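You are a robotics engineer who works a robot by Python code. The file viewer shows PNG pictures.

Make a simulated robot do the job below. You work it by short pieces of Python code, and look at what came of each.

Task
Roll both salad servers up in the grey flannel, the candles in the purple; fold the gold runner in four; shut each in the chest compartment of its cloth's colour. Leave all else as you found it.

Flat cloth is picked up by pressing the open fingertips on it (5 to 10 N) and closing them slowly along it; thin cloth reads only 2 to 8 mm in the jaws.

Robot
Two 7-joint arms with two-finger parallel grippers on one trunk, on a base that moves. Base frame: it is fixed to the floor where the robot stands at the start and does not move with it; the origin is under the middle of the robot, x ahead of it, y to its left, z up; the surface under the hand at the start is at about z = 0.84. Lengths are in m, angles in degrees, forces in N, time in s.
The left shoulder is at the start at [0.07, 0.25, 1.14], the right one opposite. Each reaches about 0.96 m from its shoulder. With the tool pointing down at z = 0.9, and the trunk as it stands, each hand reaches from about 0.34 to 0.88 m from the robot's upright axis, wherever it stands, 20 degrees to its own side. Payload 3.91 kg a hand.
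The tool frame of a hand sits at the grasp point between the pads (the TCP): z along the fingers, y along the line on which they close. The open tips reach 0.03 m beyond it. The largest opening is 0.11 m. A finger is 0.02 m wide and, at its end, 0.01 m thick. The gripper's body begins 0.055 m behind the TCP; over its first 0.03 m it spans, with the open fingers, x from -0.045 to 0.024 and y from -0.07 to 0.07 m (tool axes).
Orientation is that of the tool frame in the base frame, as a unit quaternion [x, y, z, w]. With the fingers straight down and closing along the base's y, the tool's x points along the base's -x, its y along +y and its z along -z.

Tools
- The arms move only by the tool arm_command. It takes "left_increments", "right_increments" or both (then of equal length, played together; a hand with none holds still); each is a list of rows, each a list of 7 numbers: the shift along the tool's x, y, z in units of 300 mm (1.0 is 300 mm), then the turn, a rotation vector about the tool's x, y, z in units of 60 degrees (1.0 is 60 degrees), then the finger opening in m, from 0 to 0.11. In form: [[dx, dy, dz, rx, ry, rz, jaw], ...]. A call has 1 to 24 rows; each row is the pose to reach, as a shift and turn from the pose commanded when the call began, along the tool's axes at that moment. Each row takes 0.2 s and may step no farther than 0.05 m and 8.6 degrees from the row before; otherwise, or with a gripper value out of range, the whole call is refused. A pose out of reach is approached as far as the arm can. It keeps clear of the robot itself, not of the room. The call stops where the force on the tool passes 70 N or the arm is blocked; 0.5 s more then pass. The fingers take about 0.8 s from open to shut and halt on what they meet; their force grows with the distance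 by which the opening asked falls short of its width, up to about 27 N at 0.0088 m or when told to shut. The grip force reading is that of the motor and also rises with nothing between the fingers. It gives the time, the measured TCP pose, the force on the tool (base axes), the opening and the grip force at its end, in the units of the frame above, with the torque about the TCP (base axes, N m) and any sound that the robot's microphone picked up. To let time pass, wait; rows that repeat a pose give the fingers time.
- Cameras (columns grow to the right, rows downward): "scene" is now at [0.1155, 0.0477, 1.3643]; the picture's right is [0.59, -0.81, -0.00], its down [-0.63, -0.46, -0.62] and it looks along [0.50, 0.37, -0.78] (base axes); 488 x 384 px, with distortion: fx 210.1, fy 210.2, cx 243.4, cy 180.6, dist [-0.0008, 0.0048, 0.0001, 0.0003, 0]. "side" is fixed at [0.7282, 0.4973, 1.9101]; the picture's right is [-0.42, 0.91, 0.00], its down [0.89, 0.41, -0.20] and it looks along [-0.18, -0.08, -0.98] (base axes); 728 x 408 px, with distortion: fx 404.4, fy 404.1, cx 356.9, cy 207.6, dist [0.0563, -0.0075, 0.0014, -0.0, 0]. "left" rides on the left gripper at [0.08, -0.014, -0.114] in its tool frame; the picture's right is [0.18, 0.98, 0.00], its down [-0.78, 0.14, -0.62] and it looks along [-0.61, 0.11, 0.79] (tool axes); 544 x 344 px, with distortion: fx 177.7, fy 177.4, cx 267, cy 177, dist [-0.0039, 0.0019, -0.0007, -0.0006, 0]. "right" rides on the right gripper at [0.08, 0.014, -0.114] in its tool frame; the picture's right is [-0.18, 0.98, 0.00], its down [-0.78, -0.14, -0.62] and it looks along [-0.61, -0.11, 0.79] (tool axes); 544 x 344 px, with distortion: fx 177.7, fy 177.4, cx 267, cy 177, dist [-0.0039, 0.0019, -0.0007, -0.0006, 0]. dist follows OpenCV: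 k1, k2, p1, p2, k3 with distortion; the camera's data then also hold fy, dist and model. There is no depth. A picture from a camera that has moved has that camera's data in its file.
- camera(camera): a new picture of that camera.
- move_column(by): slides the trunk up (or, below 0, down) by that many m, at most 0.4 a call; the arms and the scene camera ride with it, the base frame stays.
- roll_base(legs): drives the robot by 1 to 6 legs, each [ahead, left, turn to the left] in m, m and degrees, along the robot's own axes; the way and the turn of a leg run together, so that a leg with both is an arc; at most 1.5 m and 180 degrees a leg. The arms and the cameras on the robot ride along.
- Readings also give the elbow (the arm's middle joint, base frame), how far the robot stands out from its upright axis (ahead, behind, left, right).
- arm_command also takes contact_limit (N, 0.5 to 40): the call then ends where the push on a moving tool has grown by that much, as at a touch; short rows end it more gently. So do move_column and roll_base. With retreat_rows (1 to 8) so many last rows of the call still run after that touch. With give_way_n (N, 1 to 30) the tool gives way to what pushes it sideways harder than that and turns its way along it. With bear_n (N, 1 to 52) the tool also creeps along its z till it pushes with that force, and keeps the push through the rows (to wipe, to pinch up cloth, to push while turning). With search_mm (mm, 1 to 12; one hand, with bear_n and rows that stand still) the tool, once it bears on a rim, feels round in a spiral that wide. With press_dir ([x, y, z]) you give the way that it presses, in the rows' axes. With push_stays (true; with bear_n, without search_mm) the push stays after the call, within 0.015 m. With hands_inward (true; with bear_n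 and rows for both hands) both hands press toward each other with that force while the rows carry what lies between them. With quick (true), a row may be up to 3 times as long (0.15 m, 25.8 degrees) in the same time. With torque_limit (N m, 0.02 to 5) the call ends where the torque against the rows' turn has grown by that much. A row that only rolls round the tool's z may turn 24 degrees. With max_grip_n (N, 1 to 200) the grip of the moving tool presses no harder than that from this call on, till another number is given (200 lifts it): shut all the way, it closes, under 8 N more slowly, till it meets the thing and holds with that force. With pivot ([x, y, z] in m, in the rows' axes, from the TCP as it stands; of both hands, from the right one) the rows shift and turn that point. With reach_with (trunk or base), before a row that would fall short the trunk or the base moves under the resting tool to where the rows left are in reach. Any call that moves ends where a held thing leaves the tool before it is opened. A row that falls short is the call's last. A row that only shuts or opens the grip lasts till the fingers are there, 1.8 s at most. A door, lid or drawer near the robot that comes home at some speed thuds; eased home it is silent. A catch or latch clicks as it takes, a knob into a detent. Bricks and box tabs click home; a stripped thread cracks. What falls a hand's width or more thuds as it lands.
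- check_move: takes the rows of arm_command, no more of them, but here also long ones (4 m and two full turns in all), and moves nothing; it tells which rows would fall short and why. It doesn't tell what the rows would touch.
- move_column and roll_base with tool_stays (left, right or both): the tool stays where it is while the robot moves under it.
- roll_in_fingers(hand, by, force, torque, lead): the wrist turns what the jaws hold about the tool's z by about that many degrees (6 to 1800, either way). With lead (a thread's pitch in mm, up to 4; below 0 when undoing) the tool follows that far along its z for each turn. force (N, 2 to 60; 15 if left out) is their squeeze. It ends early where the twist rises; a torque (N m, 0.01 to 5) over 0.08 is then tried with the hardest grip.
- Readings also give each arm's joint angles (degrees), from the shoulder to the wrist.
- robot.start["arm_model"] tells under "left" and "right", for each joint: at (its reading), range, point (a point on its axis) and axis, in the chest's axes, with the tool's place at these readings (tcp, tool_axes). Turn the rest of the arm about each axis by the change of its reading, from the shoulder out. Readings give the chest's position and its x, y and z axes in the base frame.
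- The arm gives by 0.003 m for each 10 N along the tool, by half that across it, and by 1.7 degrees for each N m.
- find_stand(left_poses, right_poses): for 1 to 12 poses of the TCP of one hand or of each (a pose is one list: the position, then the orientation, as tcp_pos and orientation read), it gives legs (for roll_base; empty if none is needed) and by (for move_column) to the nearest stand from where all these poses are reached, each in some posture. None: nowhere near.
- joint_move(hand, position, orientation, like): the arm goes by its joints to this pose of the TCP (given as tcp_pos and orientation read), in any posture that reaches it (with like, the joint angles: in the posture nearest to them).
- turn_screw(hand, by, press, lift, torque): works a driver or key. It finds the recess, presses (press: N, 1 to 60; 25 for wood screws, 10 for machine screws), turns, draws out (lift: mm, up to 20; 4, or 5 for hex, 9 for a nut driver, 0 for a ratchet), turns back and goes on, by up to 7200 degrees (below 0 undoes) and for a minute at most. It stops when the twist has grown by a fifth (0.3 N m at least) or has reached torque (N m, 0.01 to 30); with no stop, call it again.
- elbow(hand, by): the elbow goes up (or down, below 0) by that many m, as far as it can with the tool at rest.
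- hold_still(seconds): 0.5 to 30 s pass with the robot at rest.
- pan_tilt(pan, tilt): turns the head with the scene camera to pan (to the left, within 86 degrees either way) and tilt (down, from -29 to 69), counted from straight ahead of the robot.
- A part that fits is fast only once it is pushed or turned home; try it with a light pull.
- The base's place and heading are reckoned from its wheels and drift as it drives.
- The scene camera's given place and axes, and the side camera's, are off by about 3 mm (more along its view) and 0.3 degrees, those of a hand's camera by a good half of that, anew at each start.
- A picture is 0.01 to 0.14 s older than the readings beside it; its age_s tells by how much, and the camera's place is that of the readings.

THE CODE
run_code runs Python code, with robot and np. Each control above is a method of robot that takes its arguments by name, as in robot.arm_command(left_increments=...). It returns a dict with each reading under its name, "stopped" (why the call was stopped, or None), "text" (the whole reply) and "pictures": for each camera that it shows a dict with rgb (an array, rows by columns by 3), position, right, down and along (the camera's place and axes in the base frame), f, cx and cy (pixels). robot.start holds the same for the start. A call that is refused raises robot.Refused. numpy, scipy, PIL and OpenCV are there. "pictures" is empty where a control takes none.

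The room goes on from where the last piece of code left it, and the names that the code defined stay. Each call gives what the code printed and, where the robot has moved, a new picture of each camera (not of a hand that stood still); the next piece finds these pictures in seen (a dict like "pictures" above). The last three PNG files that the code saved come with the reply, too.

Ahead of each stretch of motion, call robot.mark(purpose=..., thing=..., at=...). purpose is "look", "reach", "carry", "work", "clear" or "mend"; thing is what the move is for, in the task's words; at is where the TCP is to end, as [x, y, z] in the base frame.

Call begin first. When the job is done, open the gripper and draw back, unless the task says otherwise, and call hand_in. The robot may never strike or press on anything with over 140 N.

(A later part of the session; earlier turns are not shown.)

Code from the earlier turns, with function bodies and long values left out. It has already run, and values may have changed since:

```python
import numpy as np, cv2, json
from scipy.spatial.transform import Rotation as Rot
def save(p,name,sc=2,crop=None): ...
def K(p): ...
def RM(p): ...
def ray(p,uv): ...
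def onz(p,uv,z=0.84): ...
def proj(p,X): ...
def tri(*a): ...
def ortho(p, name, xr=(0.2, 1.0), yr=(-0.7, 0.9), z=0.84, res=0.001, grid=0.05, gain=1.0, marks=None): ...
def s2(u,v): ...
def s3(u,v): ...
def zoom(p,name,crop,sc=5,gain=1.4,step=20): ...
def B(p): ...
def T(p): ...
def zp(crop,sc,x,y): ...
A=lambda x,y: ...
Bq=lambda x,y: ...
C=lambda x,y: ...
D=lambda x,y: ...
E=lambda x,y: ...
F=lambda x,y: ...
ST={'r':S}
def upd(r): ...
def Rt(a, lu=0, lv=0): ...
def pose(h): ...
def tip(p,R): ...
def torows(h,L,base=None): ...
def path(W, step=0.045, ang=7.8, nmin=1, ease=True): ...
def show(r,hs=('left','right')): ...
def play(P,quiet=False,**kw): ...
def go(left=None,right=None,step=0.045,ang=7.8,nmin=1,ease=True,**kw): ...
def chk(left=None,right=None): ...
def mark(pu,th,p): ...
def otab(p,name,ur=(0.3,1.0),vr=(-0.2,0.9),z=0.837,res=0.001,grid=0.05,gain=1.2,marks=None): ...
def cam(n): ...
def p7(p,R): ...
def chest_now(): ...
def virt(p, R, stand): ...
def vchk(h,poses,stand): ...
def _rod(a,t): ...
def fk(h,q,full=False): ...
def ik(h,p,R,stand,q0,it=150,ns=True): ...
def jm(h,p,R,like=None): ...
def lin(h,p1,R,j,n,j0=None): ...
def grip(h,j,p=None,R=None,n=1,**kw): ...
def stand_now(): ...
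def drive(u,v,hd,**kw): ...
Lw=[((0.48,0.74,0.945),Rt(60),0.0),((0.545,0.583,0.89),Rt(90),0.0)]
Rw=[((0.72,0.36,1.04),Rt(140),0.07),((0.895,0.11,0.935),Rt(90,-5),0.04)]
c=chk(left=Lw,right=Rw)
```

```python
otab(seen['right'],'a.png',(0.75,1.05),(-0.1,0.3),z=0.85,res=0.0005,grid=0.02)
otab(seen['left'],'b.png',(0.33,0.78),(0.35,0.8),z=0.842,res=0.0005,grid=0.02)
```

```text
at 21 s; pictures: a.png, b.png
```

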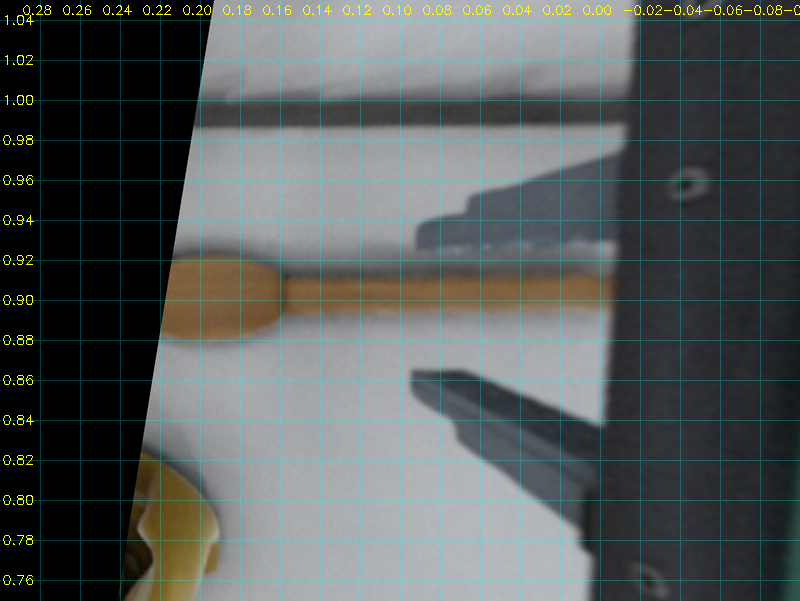

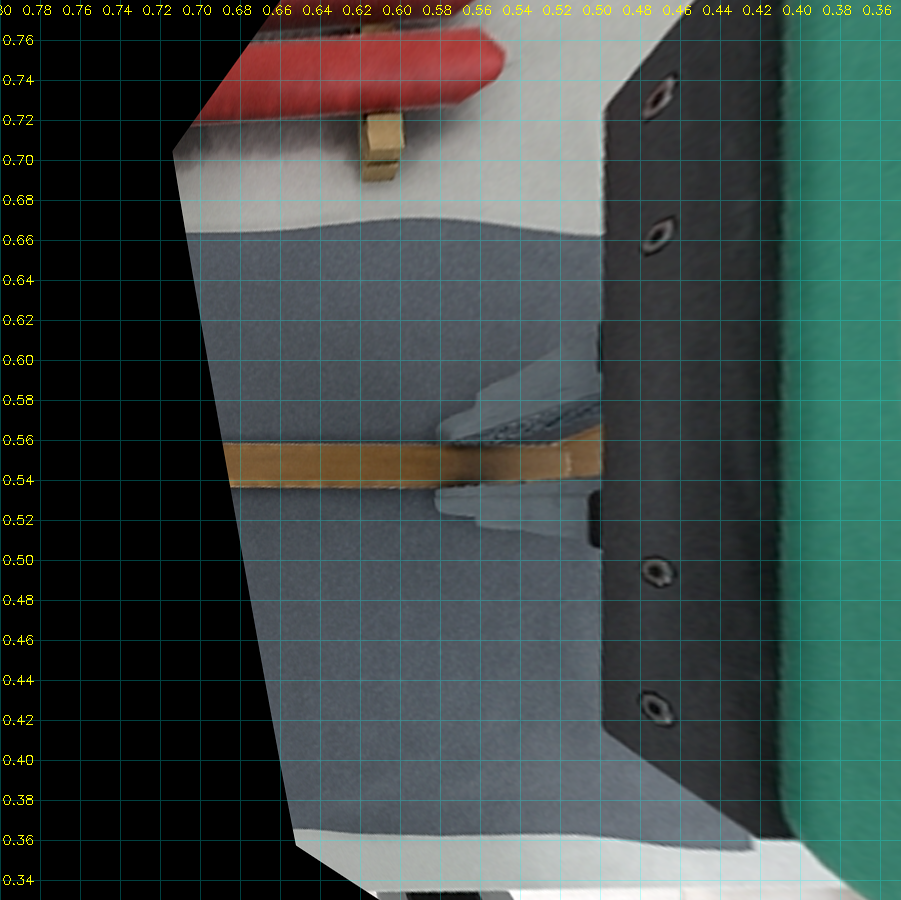

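```python
r=go(left=[((0.545,0.584,0.881),Rt(90),0.0)],right=[((0.9032,0.115,0.885),Rt(90.3),0.04)],step=0.02)
r=play({'left':lin('left',(0.545,0.584,0.867),Rt(90),0.0,10)},contact_limit=2)
zl=pose('left')[0][2]
mark('clear','salad fork',(0.59,0.80,0.96))
r=play({'left':[((0.545,0.584,zl+0.001),Rt(90),0.032)]*2})
r=go(left=[((0.545,0.586,0.92),Rt(90),0.032),((0.59,0.80,0.96),Rt(90),0.032)],right=[((0.9032,0.115,0.882),Rt(90.3),0.04),((0.9032,0.115,0.879),Rt(90.3),0.04)])
mark('reach','salad spoon',(0.903,0.115,0.872))
r=play({'right':lin('right',(0.9032,0.115,0.860),Rt(90.3),0.04,13)},contact_limit=3)
```

```text
left p [0.5448 0.5836 0.881 ] z [ 0.  0. -1.] az 90.3 w 0.0171 g 13.0 F [ 0.3  0.1 -0.1] J [80.6, 19.1, -88.6, 101.3, 80.6, -90.0, -22.8]
right p [0.9039 0.1151 0.8845] z [ 0.    0.01 -1.  ] az 90.1 w 0.041 g 0.1 F [-0.3  0.3  0.3] J [85.4, 42.5, -91.3, 39.0, -88.5, 84.1, -78.5]
t 22.6 stopped None
  | left joints allow a turn about the tool's z of: [150.0, -200.0]
  | right joints allow a turn about the tool's z of: [250.0, -90.0]
left p [0.5452 0.5847 0.8741] z [ 0. -0. -1.] az 90.3 w 0.0171 g 13.4 F [-0.1  0.3  0.5] J [80.0, 19.2, -88.9, 101.1, 80.0, -89.5, -23.1]
t 24.5 stopped stopped in row 7 (left hand): the force on the tool changed by as much as was asked; the commanded pose now lies on the row's line, as far along as the tool got
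  | left joints allow a turn about the tool's z of: [140.0, -200.0]
  | stopped in row 7 (left hand): the force on the tool changed by as much as was asked; the commanded pose now lies on the row's line, as far along as the tool got
left p [0.5446 0.584  0.8744] z [-0.01  0.   -1.  ] az 89.6 w 0.0323 g 0.0 F [0.  0.2 0.4] J [80.0, 19.1, -88.8, 100.8, 80.5, -89.7, -23.7]
t 25.0 stopped None
  | left joints allow a turn about the tool's z of: [140.0, -200.0]
left p [0.5893 0.8002 0.9602] z [-0.  0. -1.] az 90.2 w 0.0323 g 0.1 F [ 0.2 -0.   0.1] J [85.7, 38.9, -81.9, 94.5, 86.9, -95.5, -49.7]
right p [0.9028 0.1146 0.8791] z [ 0. -0. -1.] az 90.0 w 0.041 g 0.1 F [-0.2 -0.1  0.5] J [84.9, 42.6, -91.5, 39.2, -88.8, 83.6, -78.3]
t 27.6 stopped None
  | left joints allow a turn about the tool's z of: [120.0, -220.0]
  | right joints allow a turn about the tool's z of: [250.0, -90.0]
right p [0.9022 0.1145 0.8725] z [ 0. -0. -1.] az 90.3 w 0.041 g 0.4 F [ 0.1 -0.6  1.8] J [84.3, 42.4, -91.4, 39.0, -88.8, 83.1, -78.6]
t 29.5 stopped stopped in row 7 (right hand): the force on the tool changed by as much as was asked; the commanded pose now lies on the row's line, as far along as the tool got
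  | right joints allow a turn about the tool's z of: [250.0, -90.0]
  | stopped in row 7 (right hand): the force on the tool changed by as much as was asked; the commanded pose now lies on the row's line, as far along as the tool got
at 30 s; pictures: scene, right, left, side
```

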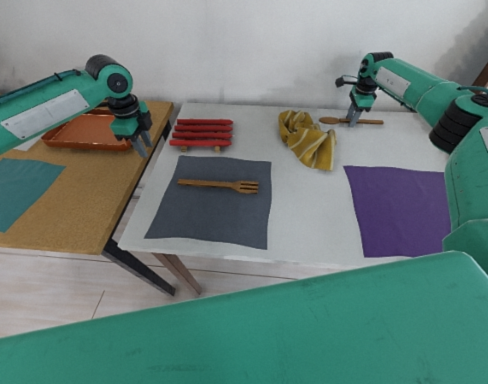

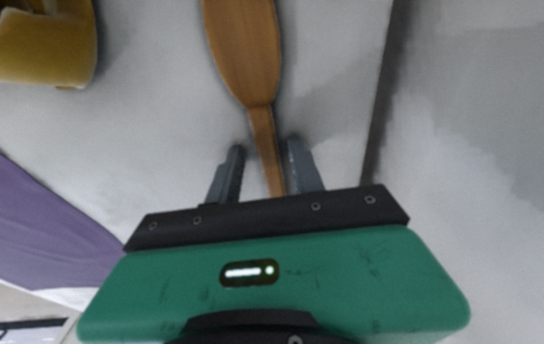

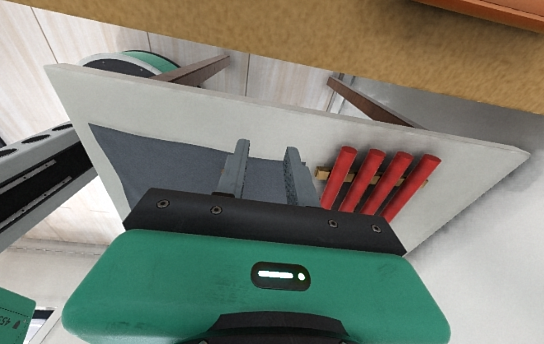

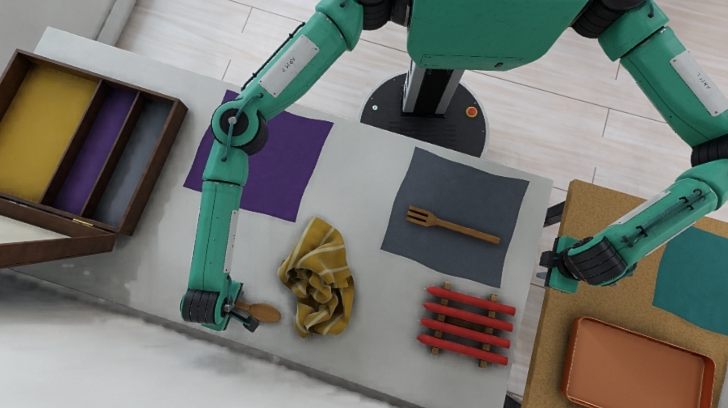

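```python
r=grip('right',0.0,(0.903,0.1147,0.8733),Rt(90.3),n=4,max_grip_n=15)
mark('carry','salad spoon',(0.545,0.584,0.885))
Rw=[((0.895,0.115,0.93),Rt(90),0),((0.80,0.20,0.985),Rt(90),0),((0.60,0.50,0.97),Rt(90),0),((0.545,0.584,0.905),Rt(90),0)]
c=chk(right=Rw)
if 'every row' in c['text']:
    r=go(right=Rw)
    pr=cam('right')
    otab(pr,'a.png',(0.45,0.65),(0.45,0.75),z=0.852,res=0.0004,grid=0.02)
```

```text
right p [0.9036 0.1151 0.8734] z [-0.01  0.01 -1.  ] az 90.4 w 0.0175 g 11.5 F [0.4 0.5 1.1] J [84.3, 41.9, -91.2, 37.7, -88.3, 83.5, -79.4]
t 30.9 stopped None
  | right joints allow a turn about the tool's z of: [250.0, -90.0]
every row is in reach
right p [0.5449 0.584  0.9023] z [-0. -0. -1.] az 89.8 w 0.0171 g 12.6 F [-0.3  0.  -0.1] J [87.7, 19.7, -93.7, 102.0, -93.3, 86.2, 7.9]
t 35.3 stopped None
  | right joints allow a turn about the tool's z of: [160.0, -180.0]
at 35 s; pictures: scene, right, side, a.png
```

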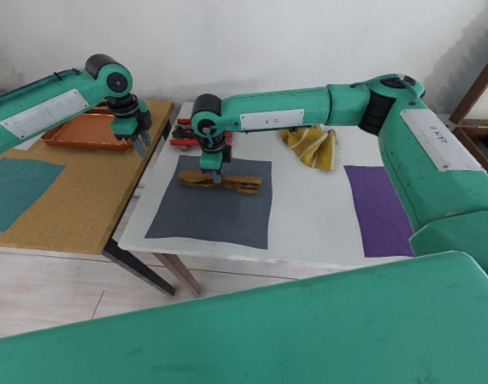

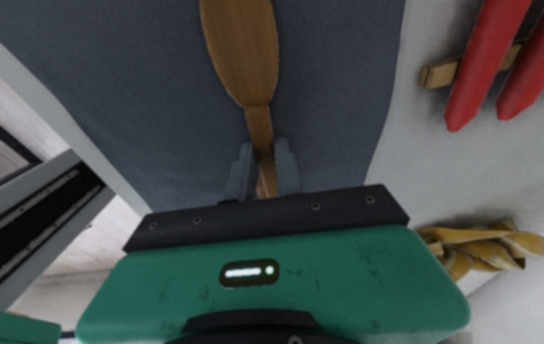

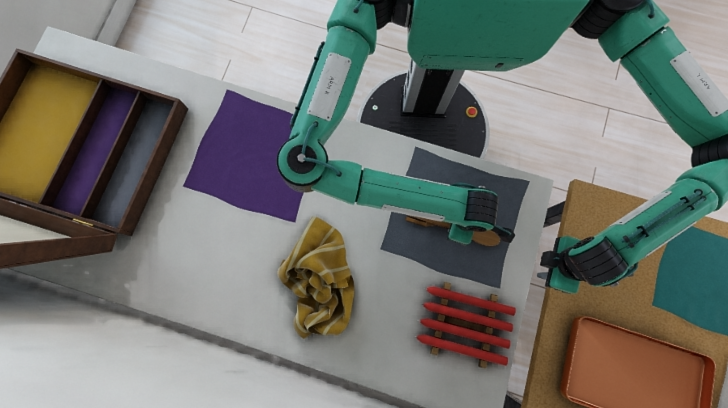

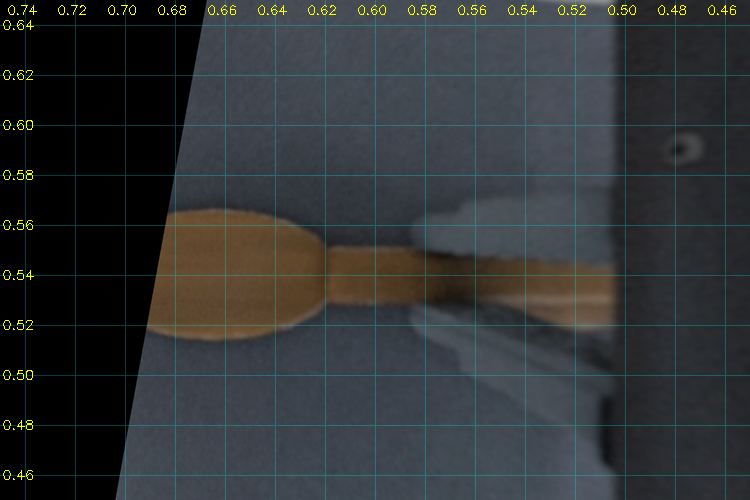

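```python
otab(pr,'a.png',(0.33,0.78),(0.35,0.8),z=0.842,res=0.0005,grid=0.02)
zoom(seen['scene'],'b.png',(160,150,290,220),8,1.2,10)
```

```text
at 35 s; pictures: a.png, b.png
```

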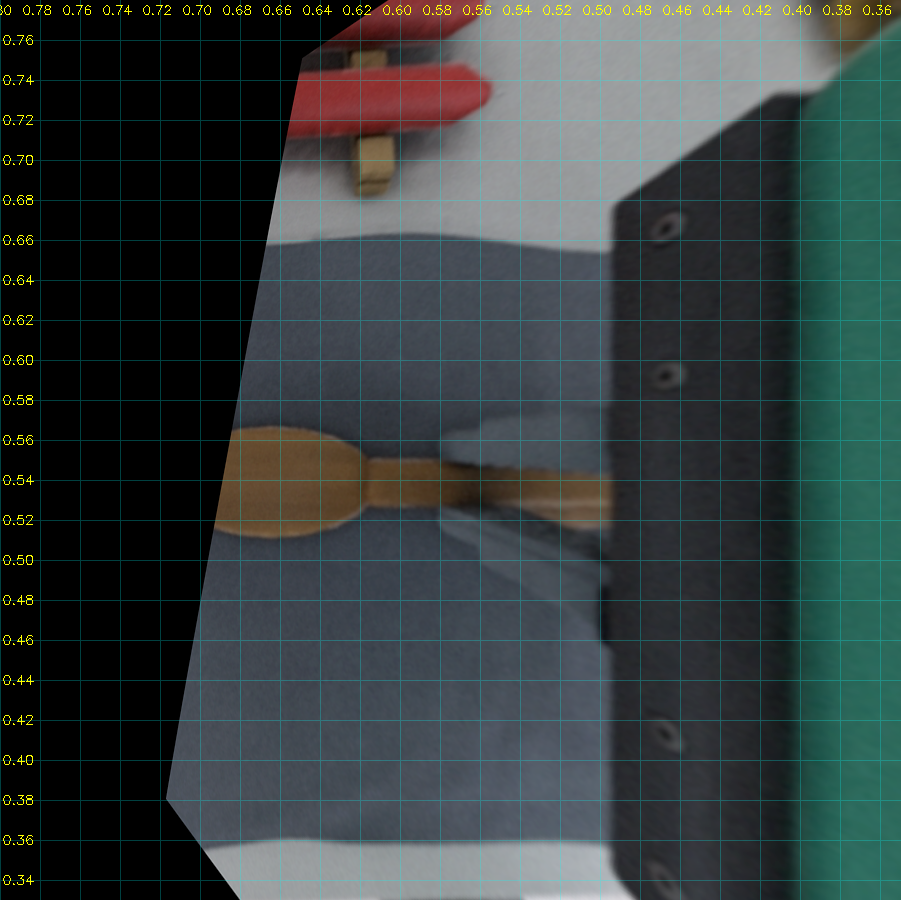

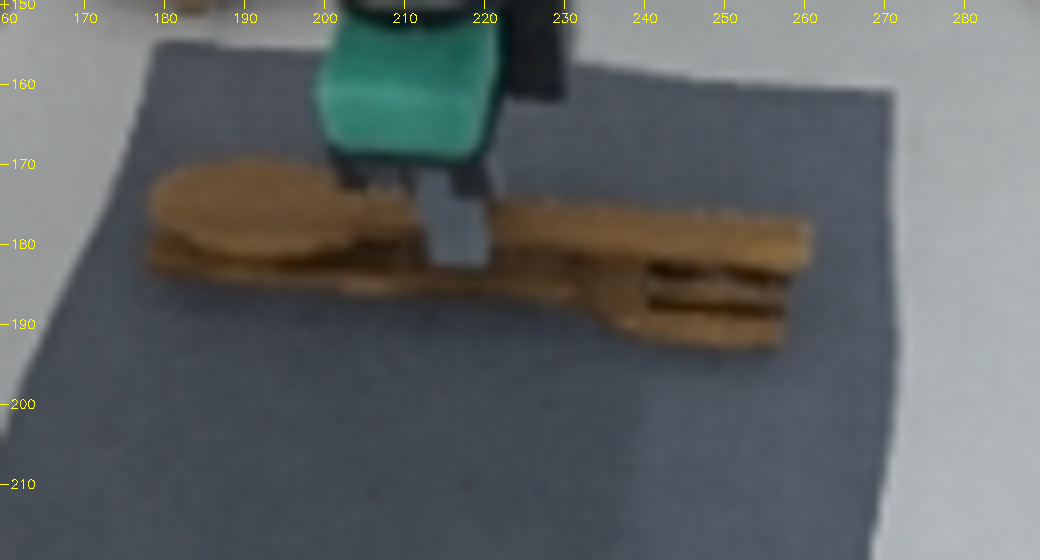

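```python
r=go(right=[((0.540,0.584,0.892),Rt(90),0)],step=0.01)
r=play({'right':lin('right',(0.540,0.584,0.876),Rt(90),0.0,11)},contact_limit=2)
p=pose('right')[0]
mark('clear','salad spoon',(0.57,0.53,0.93))
r=play({'right':[((0.540,0.584,p[2]+0.0003),Rt(90),0.032)]*2})
```

```text
right p [0.54   0.5841 0.8919] z [-0. -0. -1.] az 90.3 w 0.0171 g 13.1 F [-0.1  0.   0. ] J [86.9, 19.5, -94.3, 102.5, -94.2, 85.6, 8.0]
t 36.2 stopped None
  | right joints allow a turn about the tool's z of: [160.0, -180.0]
right p [0.5404 0.5836 0.8864] z [ 0. -0. -1.] az 90.3 w 0.0171 g 16.0 F [0.2 0.6 2.5] J [86.4, 19.6, -94.6, 102.5, -94.9, 85.2, 8.1]
t 37.9 stopped stopped in row 6 (right hand): the force on the tool changed by as much as was asked; the commanded pose now lies on the row's line, as far along as the tool got
  | right joints allow a turn about the tool's z of: [160.0, -180.0]
  | stopped in row 6 (right hand): the force on the tool changed by as much as was asked; the commanded pose now lies on the row's line, as far along as the tool got
right p [0.5399 0.5843 0.8858] z [ 0.  0. -1.] az 89.8 w 0.0323 g 0.1 F [-0.1  0.2  0.4] J [86.3, 19.7, -94.5, 102.6, -95.0, 84.9, 8.6]
t 38.5 stopped None
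  | right joints allow a turn about the tool's z of: [160.0, -180.0]
at 39 s; pictures: scene, right, side
```

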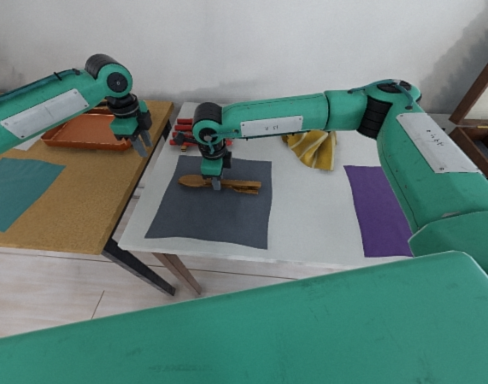

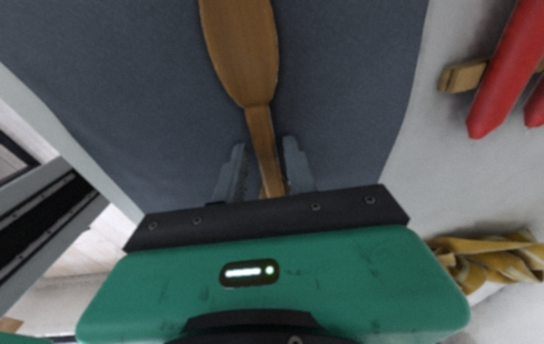

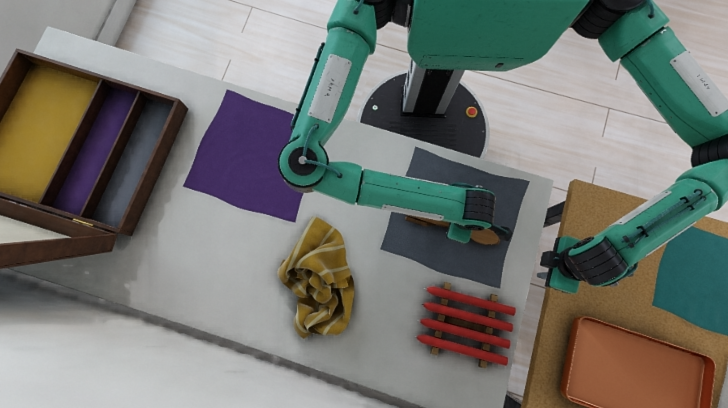

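```python
Lw=[((0.60,0.79,0.95),Rt(90),0.034),((0.63,0.71,0.925),Rt(90),0.034),((0.637,0.68,0.882),Rt(90),0.034)]
Rw=[((0.541,0.582,0.925),Rt(90),0.034),((0.61,0.50,0.925),Rt(90),0.034),((0.627,0.485,0.882),Rt(90),0.034)]
c=chk(left=Lw,right=Rw)
if 'every row' in c['text']:
    mark('reach','grey flannel',(0.627,0.485,0.873))
    r=go(left=Lw,right=Rw,step=0.035)
    otab(cam('left'),'a.png',(0.5,0.72),(0.5,0.8),z=0.843,res=0.0004,grid=0.02)
    otab(cam('right'),'b.png',(0.5,0.72),(0.33,0.63),z=0.843,res=0.0004,grid=0.02)
```

```text
every row is in reach
left p [0.6368 0.6783 0.8825] z [-0.  0. -1.] az 90.2 w 0.0323 g 0.1 F [ 0.1  0.2 -0.1] J [80.6, 22.1, -85.6, 84.5, 81.0, -90.0, -42.9]
right p [0.6265 0.4852 0.8814] z [ 0.  0. -1.] az 89.8 w 0.0353 g 0.1 F [-0.2  0.2  0.1] J [85.6, 33.3, -93.7, 100.5, -95.0, 84.3, -7.1]
t 41.1 stopped None
  | left joints allow a turn about the tool's z of: [120.0, -220.0]
  | right joints allow a turn about the tool's z of: [180.0, -160.0]
at 41 s; pictures: scene, right, left, side, a.png, b.png
```

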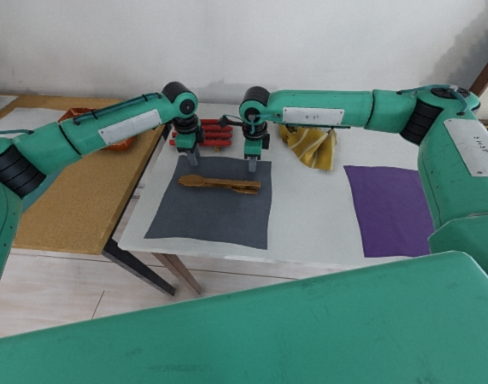

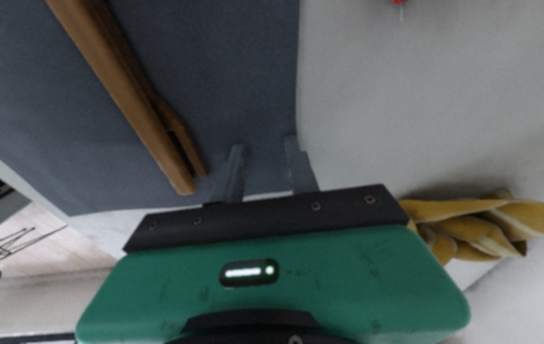

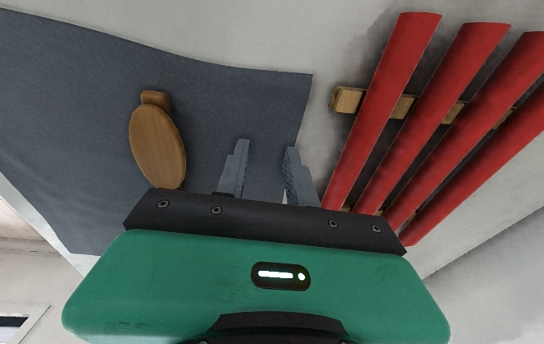

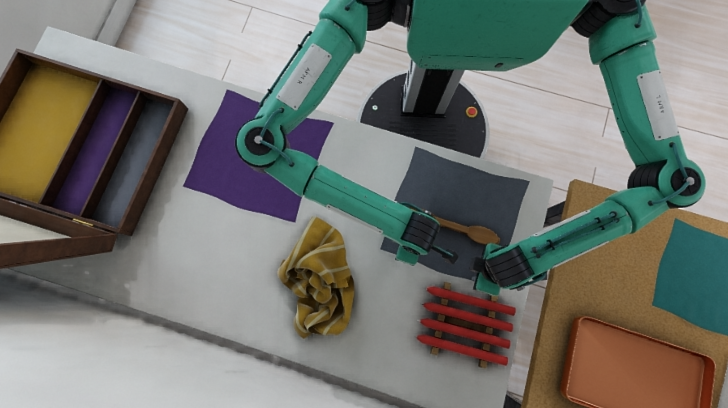

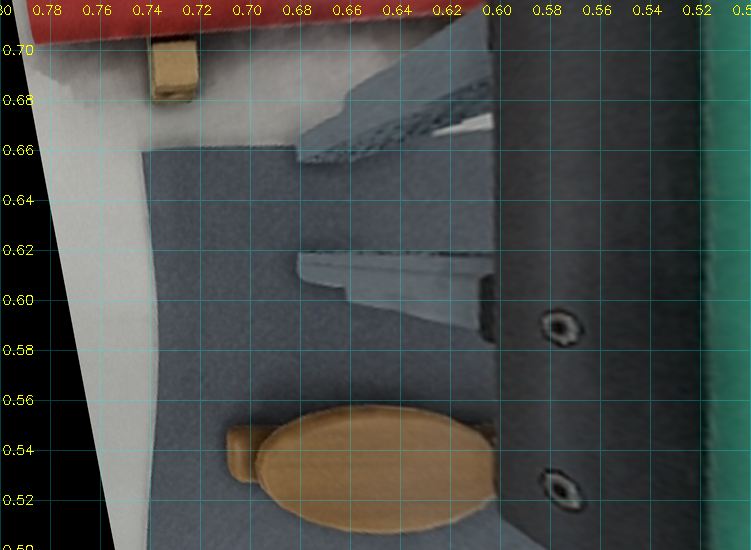

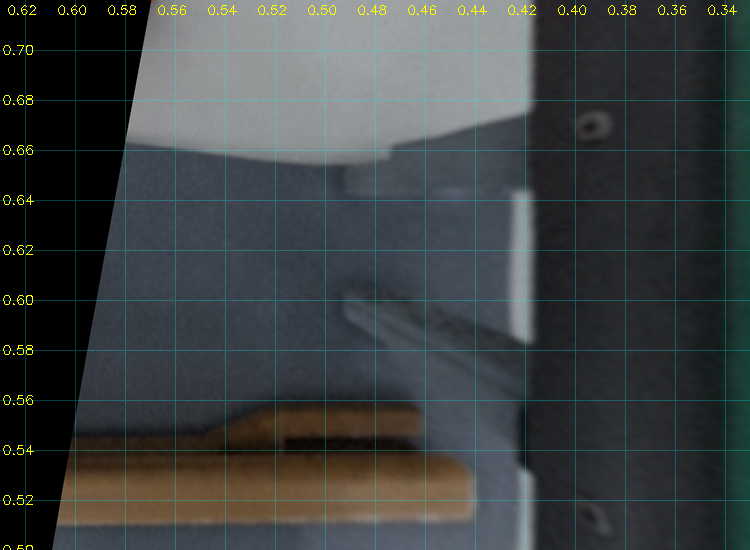

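```python
def pinch(tg,j0,N=6,hold=4,dj=0.005,shift=None):
    # tg: hand -> (p,R) nearly in touch
    js=list(np.arange(j0-dj,0.0035,-dj))+[0.0]
    P={}
    for h,(p,R) in tg.items():
        p=np.array(p,float);L=[(p,R,j0)]*hold
        for j in js:
            L.append((p+(np.array(shift[h])*(j0-j)/j0 if shift else 0),R,j))
        L+=[L[-1]]*2;P[h]=L
    return play(P,bear_n=N,max_grip_n=200)
mark('work','grey flannel',(0.627,0.485,0.873))
r=pinch({'left':((0.635,0.679,0.875),Rt(90)),'right':((0.627,0.485,0.875),Rt(90))},0.034)
zoom(cam('left'),'a.png',(150,40,400,220),4,1.5,20)
zoom(cam('right'),'b.png',(150,40,400,220),4,1.7,20)
```

```text
left p [0.6357 0.6788 0.8745] z [ 0.   -0.01 -1.  ] az 89.6 w 0.0019 g 27.3 F [-1.  -0.2  6. ] J [79.7, 22.3, -85.5, 84.4, 80.6, -89.2, -43.8]
right p [0.627  0.4859 0.8735] z [ 0. -0. -1.] az 90.1 w 0.0019 g 27.3 F [-0.4  0.1  6.3] J [85.0, 32.8, -94.2, 99.8, -95.7, 84.1, -7.5]
t 45.3 stopped None
  | left joints allow a turn about the tool's z of: [120.0, -230.0]
  | right joints allow a turn about the tool's z of: [180.0, -160.0]
at 45 s; pictures: scene, right, left, side, a.png, b.png
```

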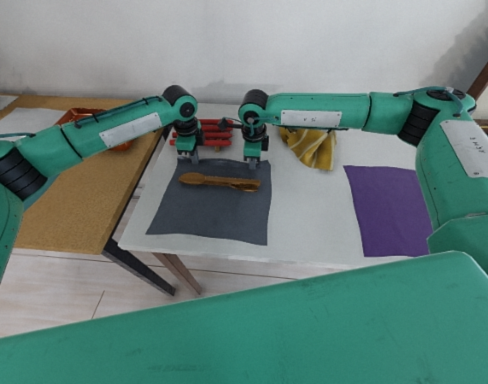

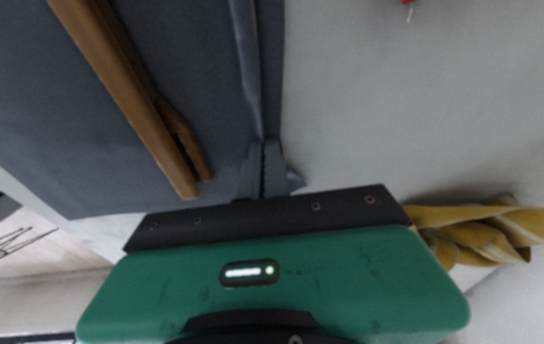

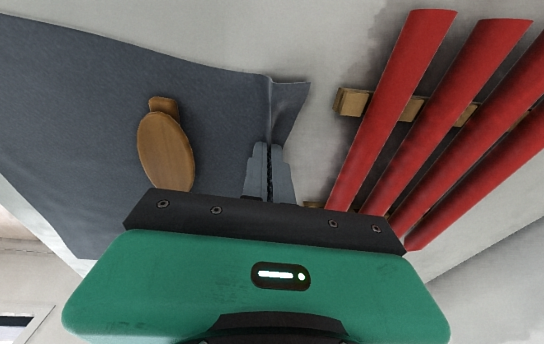

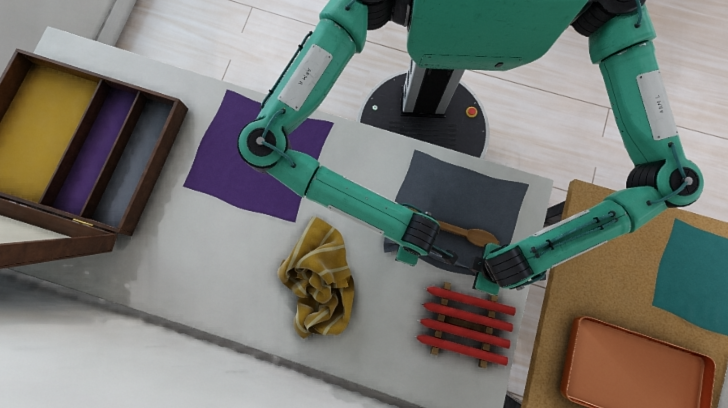

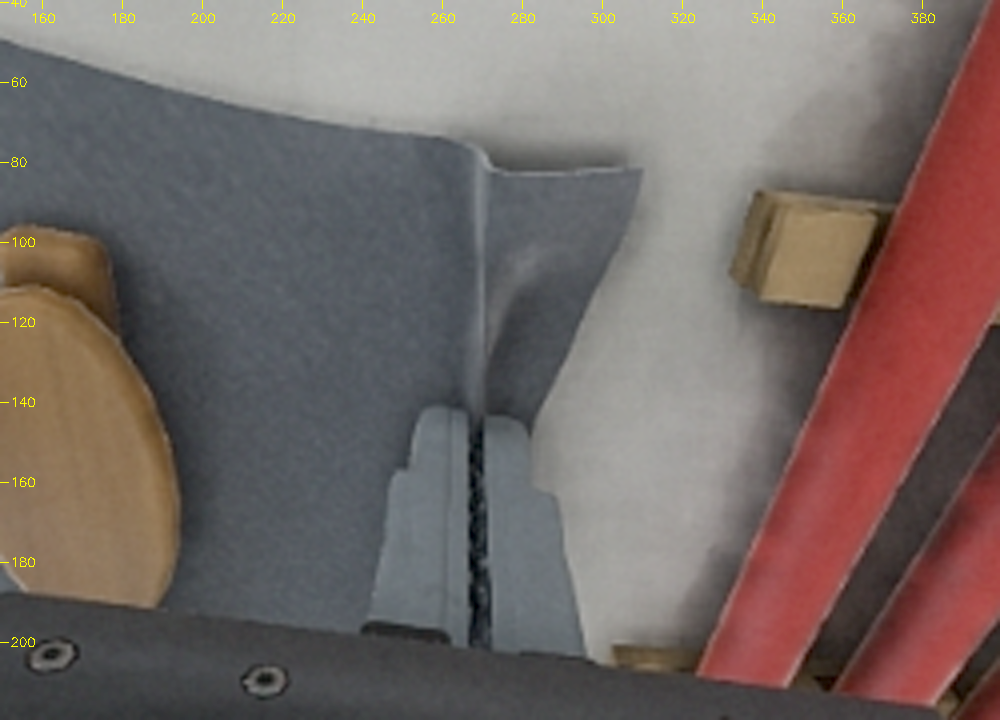

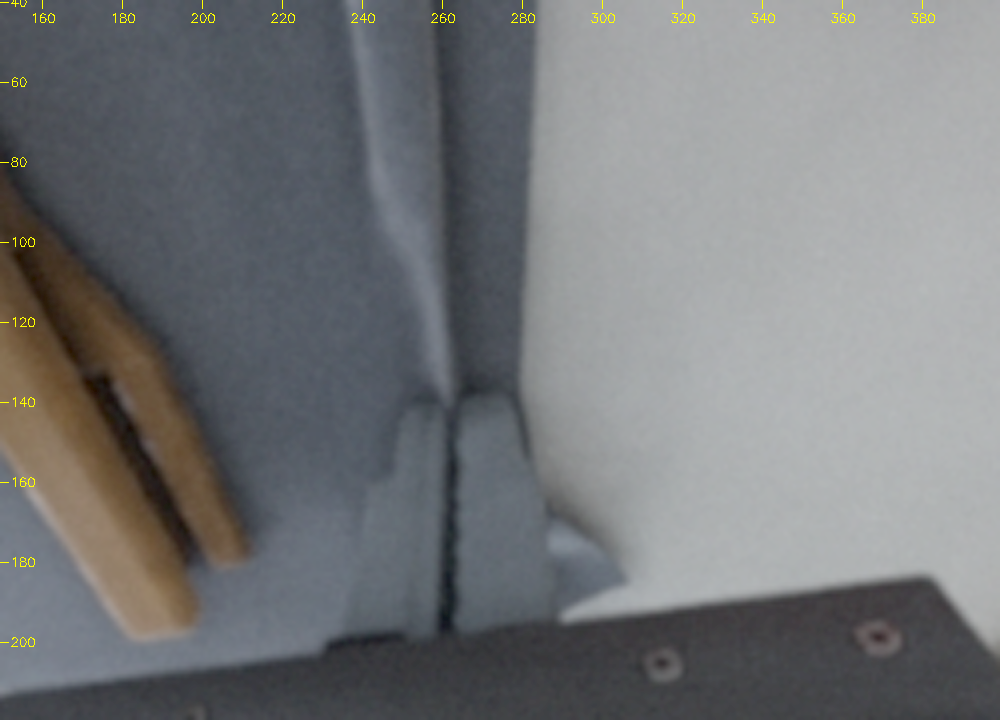

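```python
pl=seen['left'];pr=seen['right']
for n,p,uv,z in [('bowl far',pl,(194,160),0.862),('bowl near',pl,(138,145),0.864),('fork handle end',pl,(164,99),0.854),('tine far',pr,(212,178),0.848),('spoon end',pr,(190,198),0.866)]:
    print(n,T(onz(p,uv,z)))
def two(pts,vl,vr,du=-0.008,dz=-0.001,a=90):
    Lw=[(tip((u,vl,z),Rt(a,l)),Rt(a,l),j) for u,z,l,j in pts]
    Rw=[(tip((u+du,vr,z+dz),Rt(a,l)),Rt(a,l),j) for u,z,l,j in pts]
    return dict(left=Lw,right=Rw)
W=two([(0.622,0.872,-4,0),(0.595,0.890,-14,0),(0.565,0.890,-26,0),(0.541,0.880,-35,0)],0.679,0.486)
c=chk(**W)
if 'every row' in c['text']:
    mark('work','grey flannel',W['right'][-1][0])
    r=go(**W,step=0.014,ang=4)
    zoom(cam('left'),'a.png',(120,20,400,220),4,1.5,20)
    zoom(cam('right'),'b.png',(120,0,400,220),4,1.7,20)
```

```text
bowl far [0.5745 0.6683 0.862 ]
bowl near [0.5333 0.6765 0.864 ]
fork handle end [0.5545 0.712  0.854 ]
tine far [0.5674 0.4675 0.848 ]
spoon end [0.5474 0.4609 0.866 ]
every row is in reach
left p [0.5242 0.6792 0.9015] z [ 0.57  0.01 -0.82] az 90.1 w 0.0019 g 27.1 F [ 0.1 -0.  -0.4] J [76.5, 39.6, -88.7, 126.7, 43.6, -80.4, -15.3]
right p [0.5159 0.4853 0.9014] z [ 0.57  0.01 -0.82] az 90.1 w 0.0019 g 26.9 F [-1.2  0.4 -0.8] J [89.4, 28.1, -103.6, 131.1, -130.0, 97.1, 29.9]
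t 48.3 stopped None
  | left joints allow a turn about the tool's z of: [200.0, -260.0]
  | right joints allow a turn about the tool's z of: [160.0, -230.0]
at 48 s; pictures: scene, right, left, side, a.png, b.png
```

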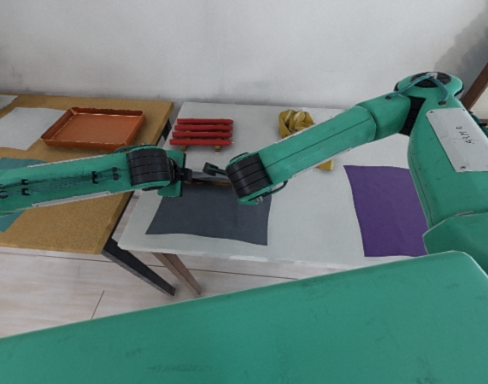

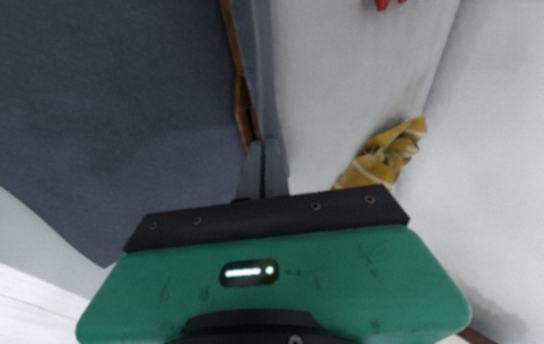

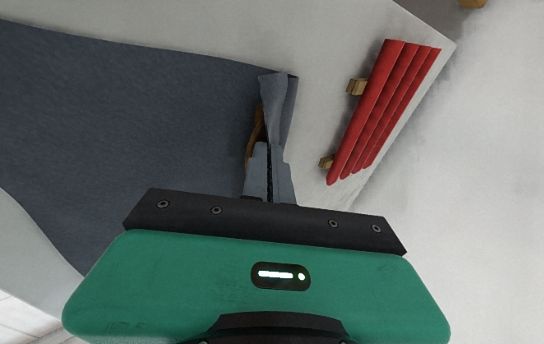

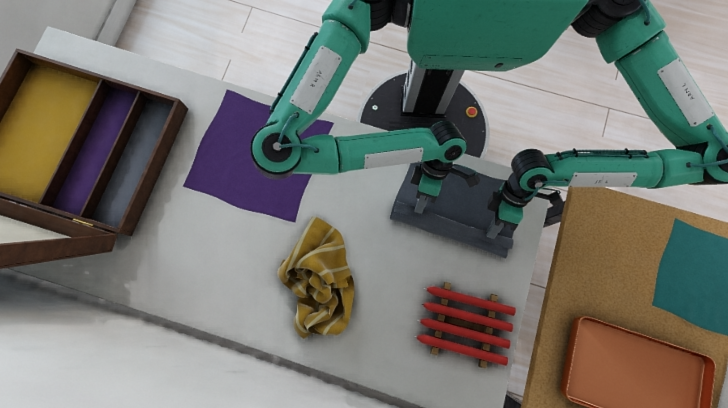

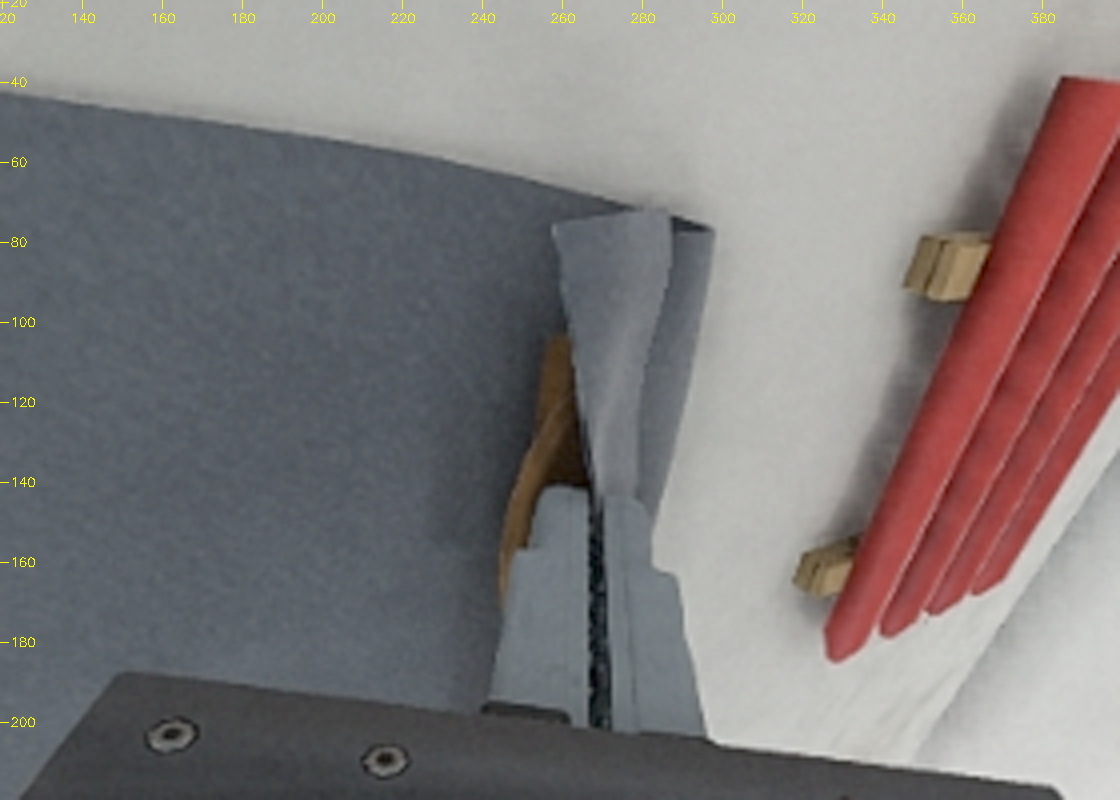

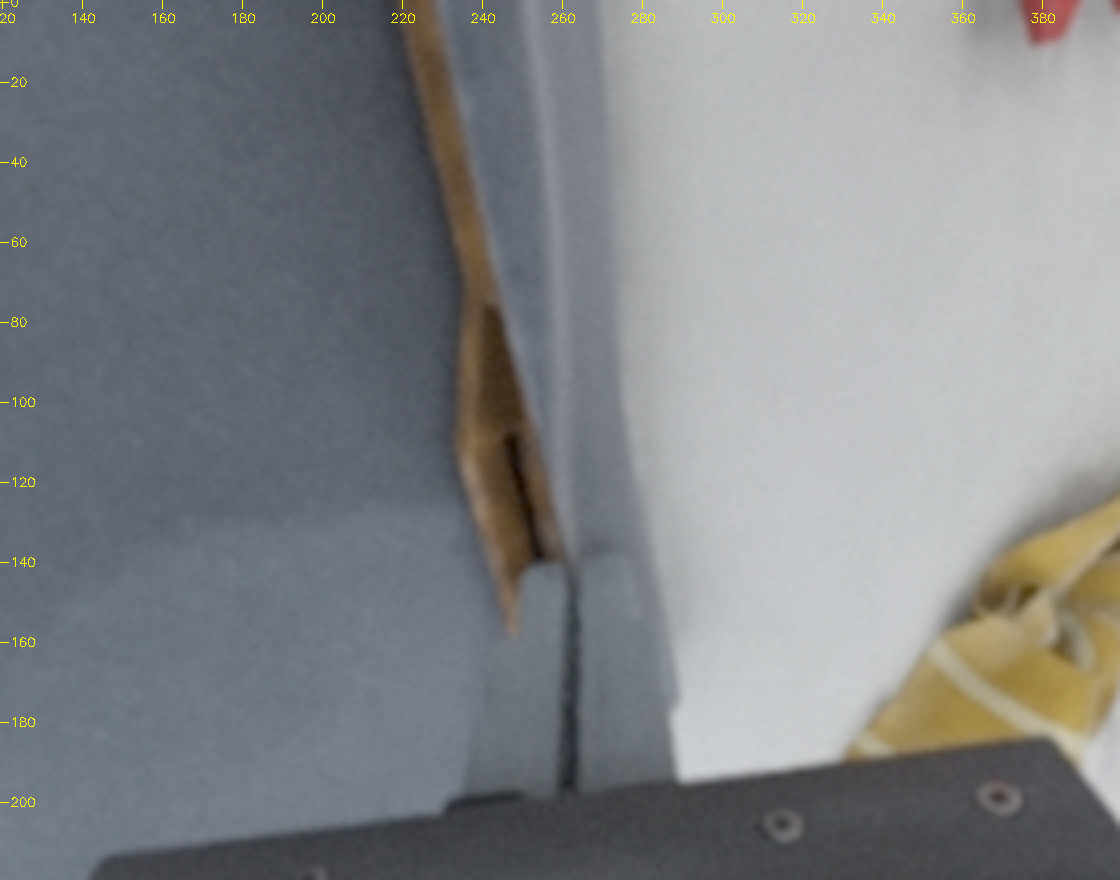

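```python
otab(seen['side'],'a.png',(0.33,0.7),(0.38,0.82),z=0.855,res=0.0005,grid=0.02,gain=1.6)
zoom(seen['side'],'b.png',(380,140,540,280),7,1.8,20)
```

```text
at 48 s; pictures: a.png, b.png
```

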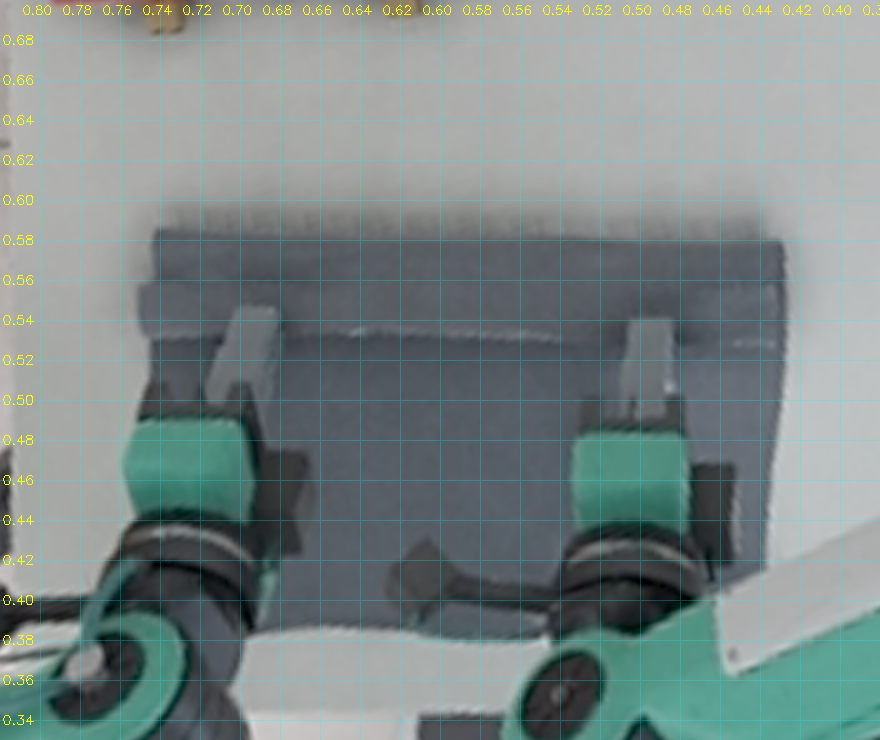

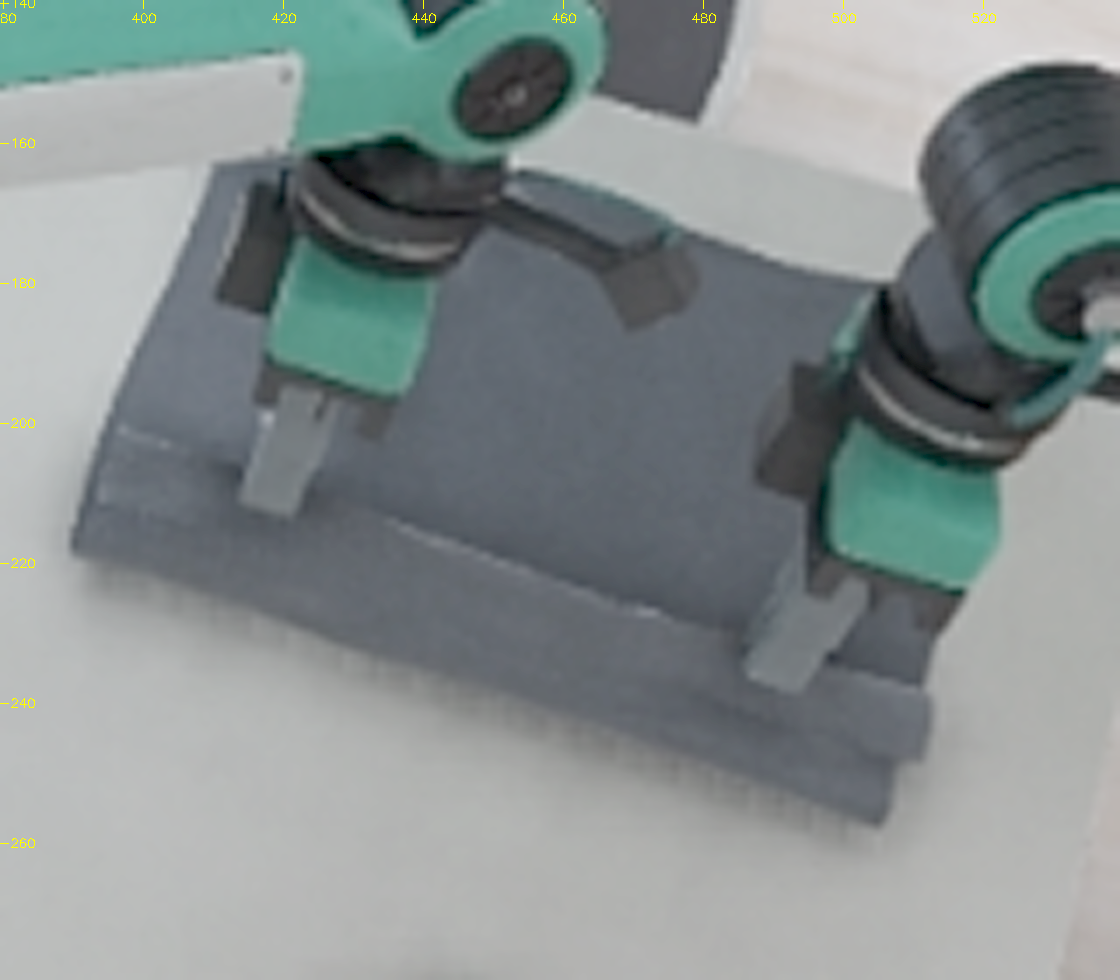

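```python
W=two([(0.534,0.879,-35,0)],0.679,0.486)
r=go(**W,step=0.005,quiet=True)
W=two([(0.532,0.880,-35,0.034)],0.679,0.486)
r=go(**W,nmin=4)
zoom(cam('left'),'a.png',(120,20,400,220),4,1.5,20)
zoom(cam('right'),'b.png',(120,0,400,220),4,1.7,20)
zoom(cam('side'),'c.png',(380,140,540,280),7,1.8,20)
```

```text
left p [0.5142 0.6798 0.9042] z [ 0.57 -0.01 -0.82] az 89.7 w 0.0338 g 0.1 F [ 0.1 -0.   0. ] J [76.3, 40.7, -88.5, 128.5, 43.4, -80.4, -15.0]
right p [0.5061 0.486  0.9036] z [ 0.57  0.   -0.82] az 90.1 w 0.0338 g 0.0 F [-1.1  0.7 -0.5] J [89.2, 27.1, -103.6, 132.3, -130.2, 98.8, 31.5]
t 50.7 stopped None
  | left joints allow a turn about the tool's z of: [200.0, -260.0]
  | right joints allow a turn about the tool's z of: [160.0, -230.0]
at 51 s; pictures: scene, right, left, side, a.png, b.png, c.png
```

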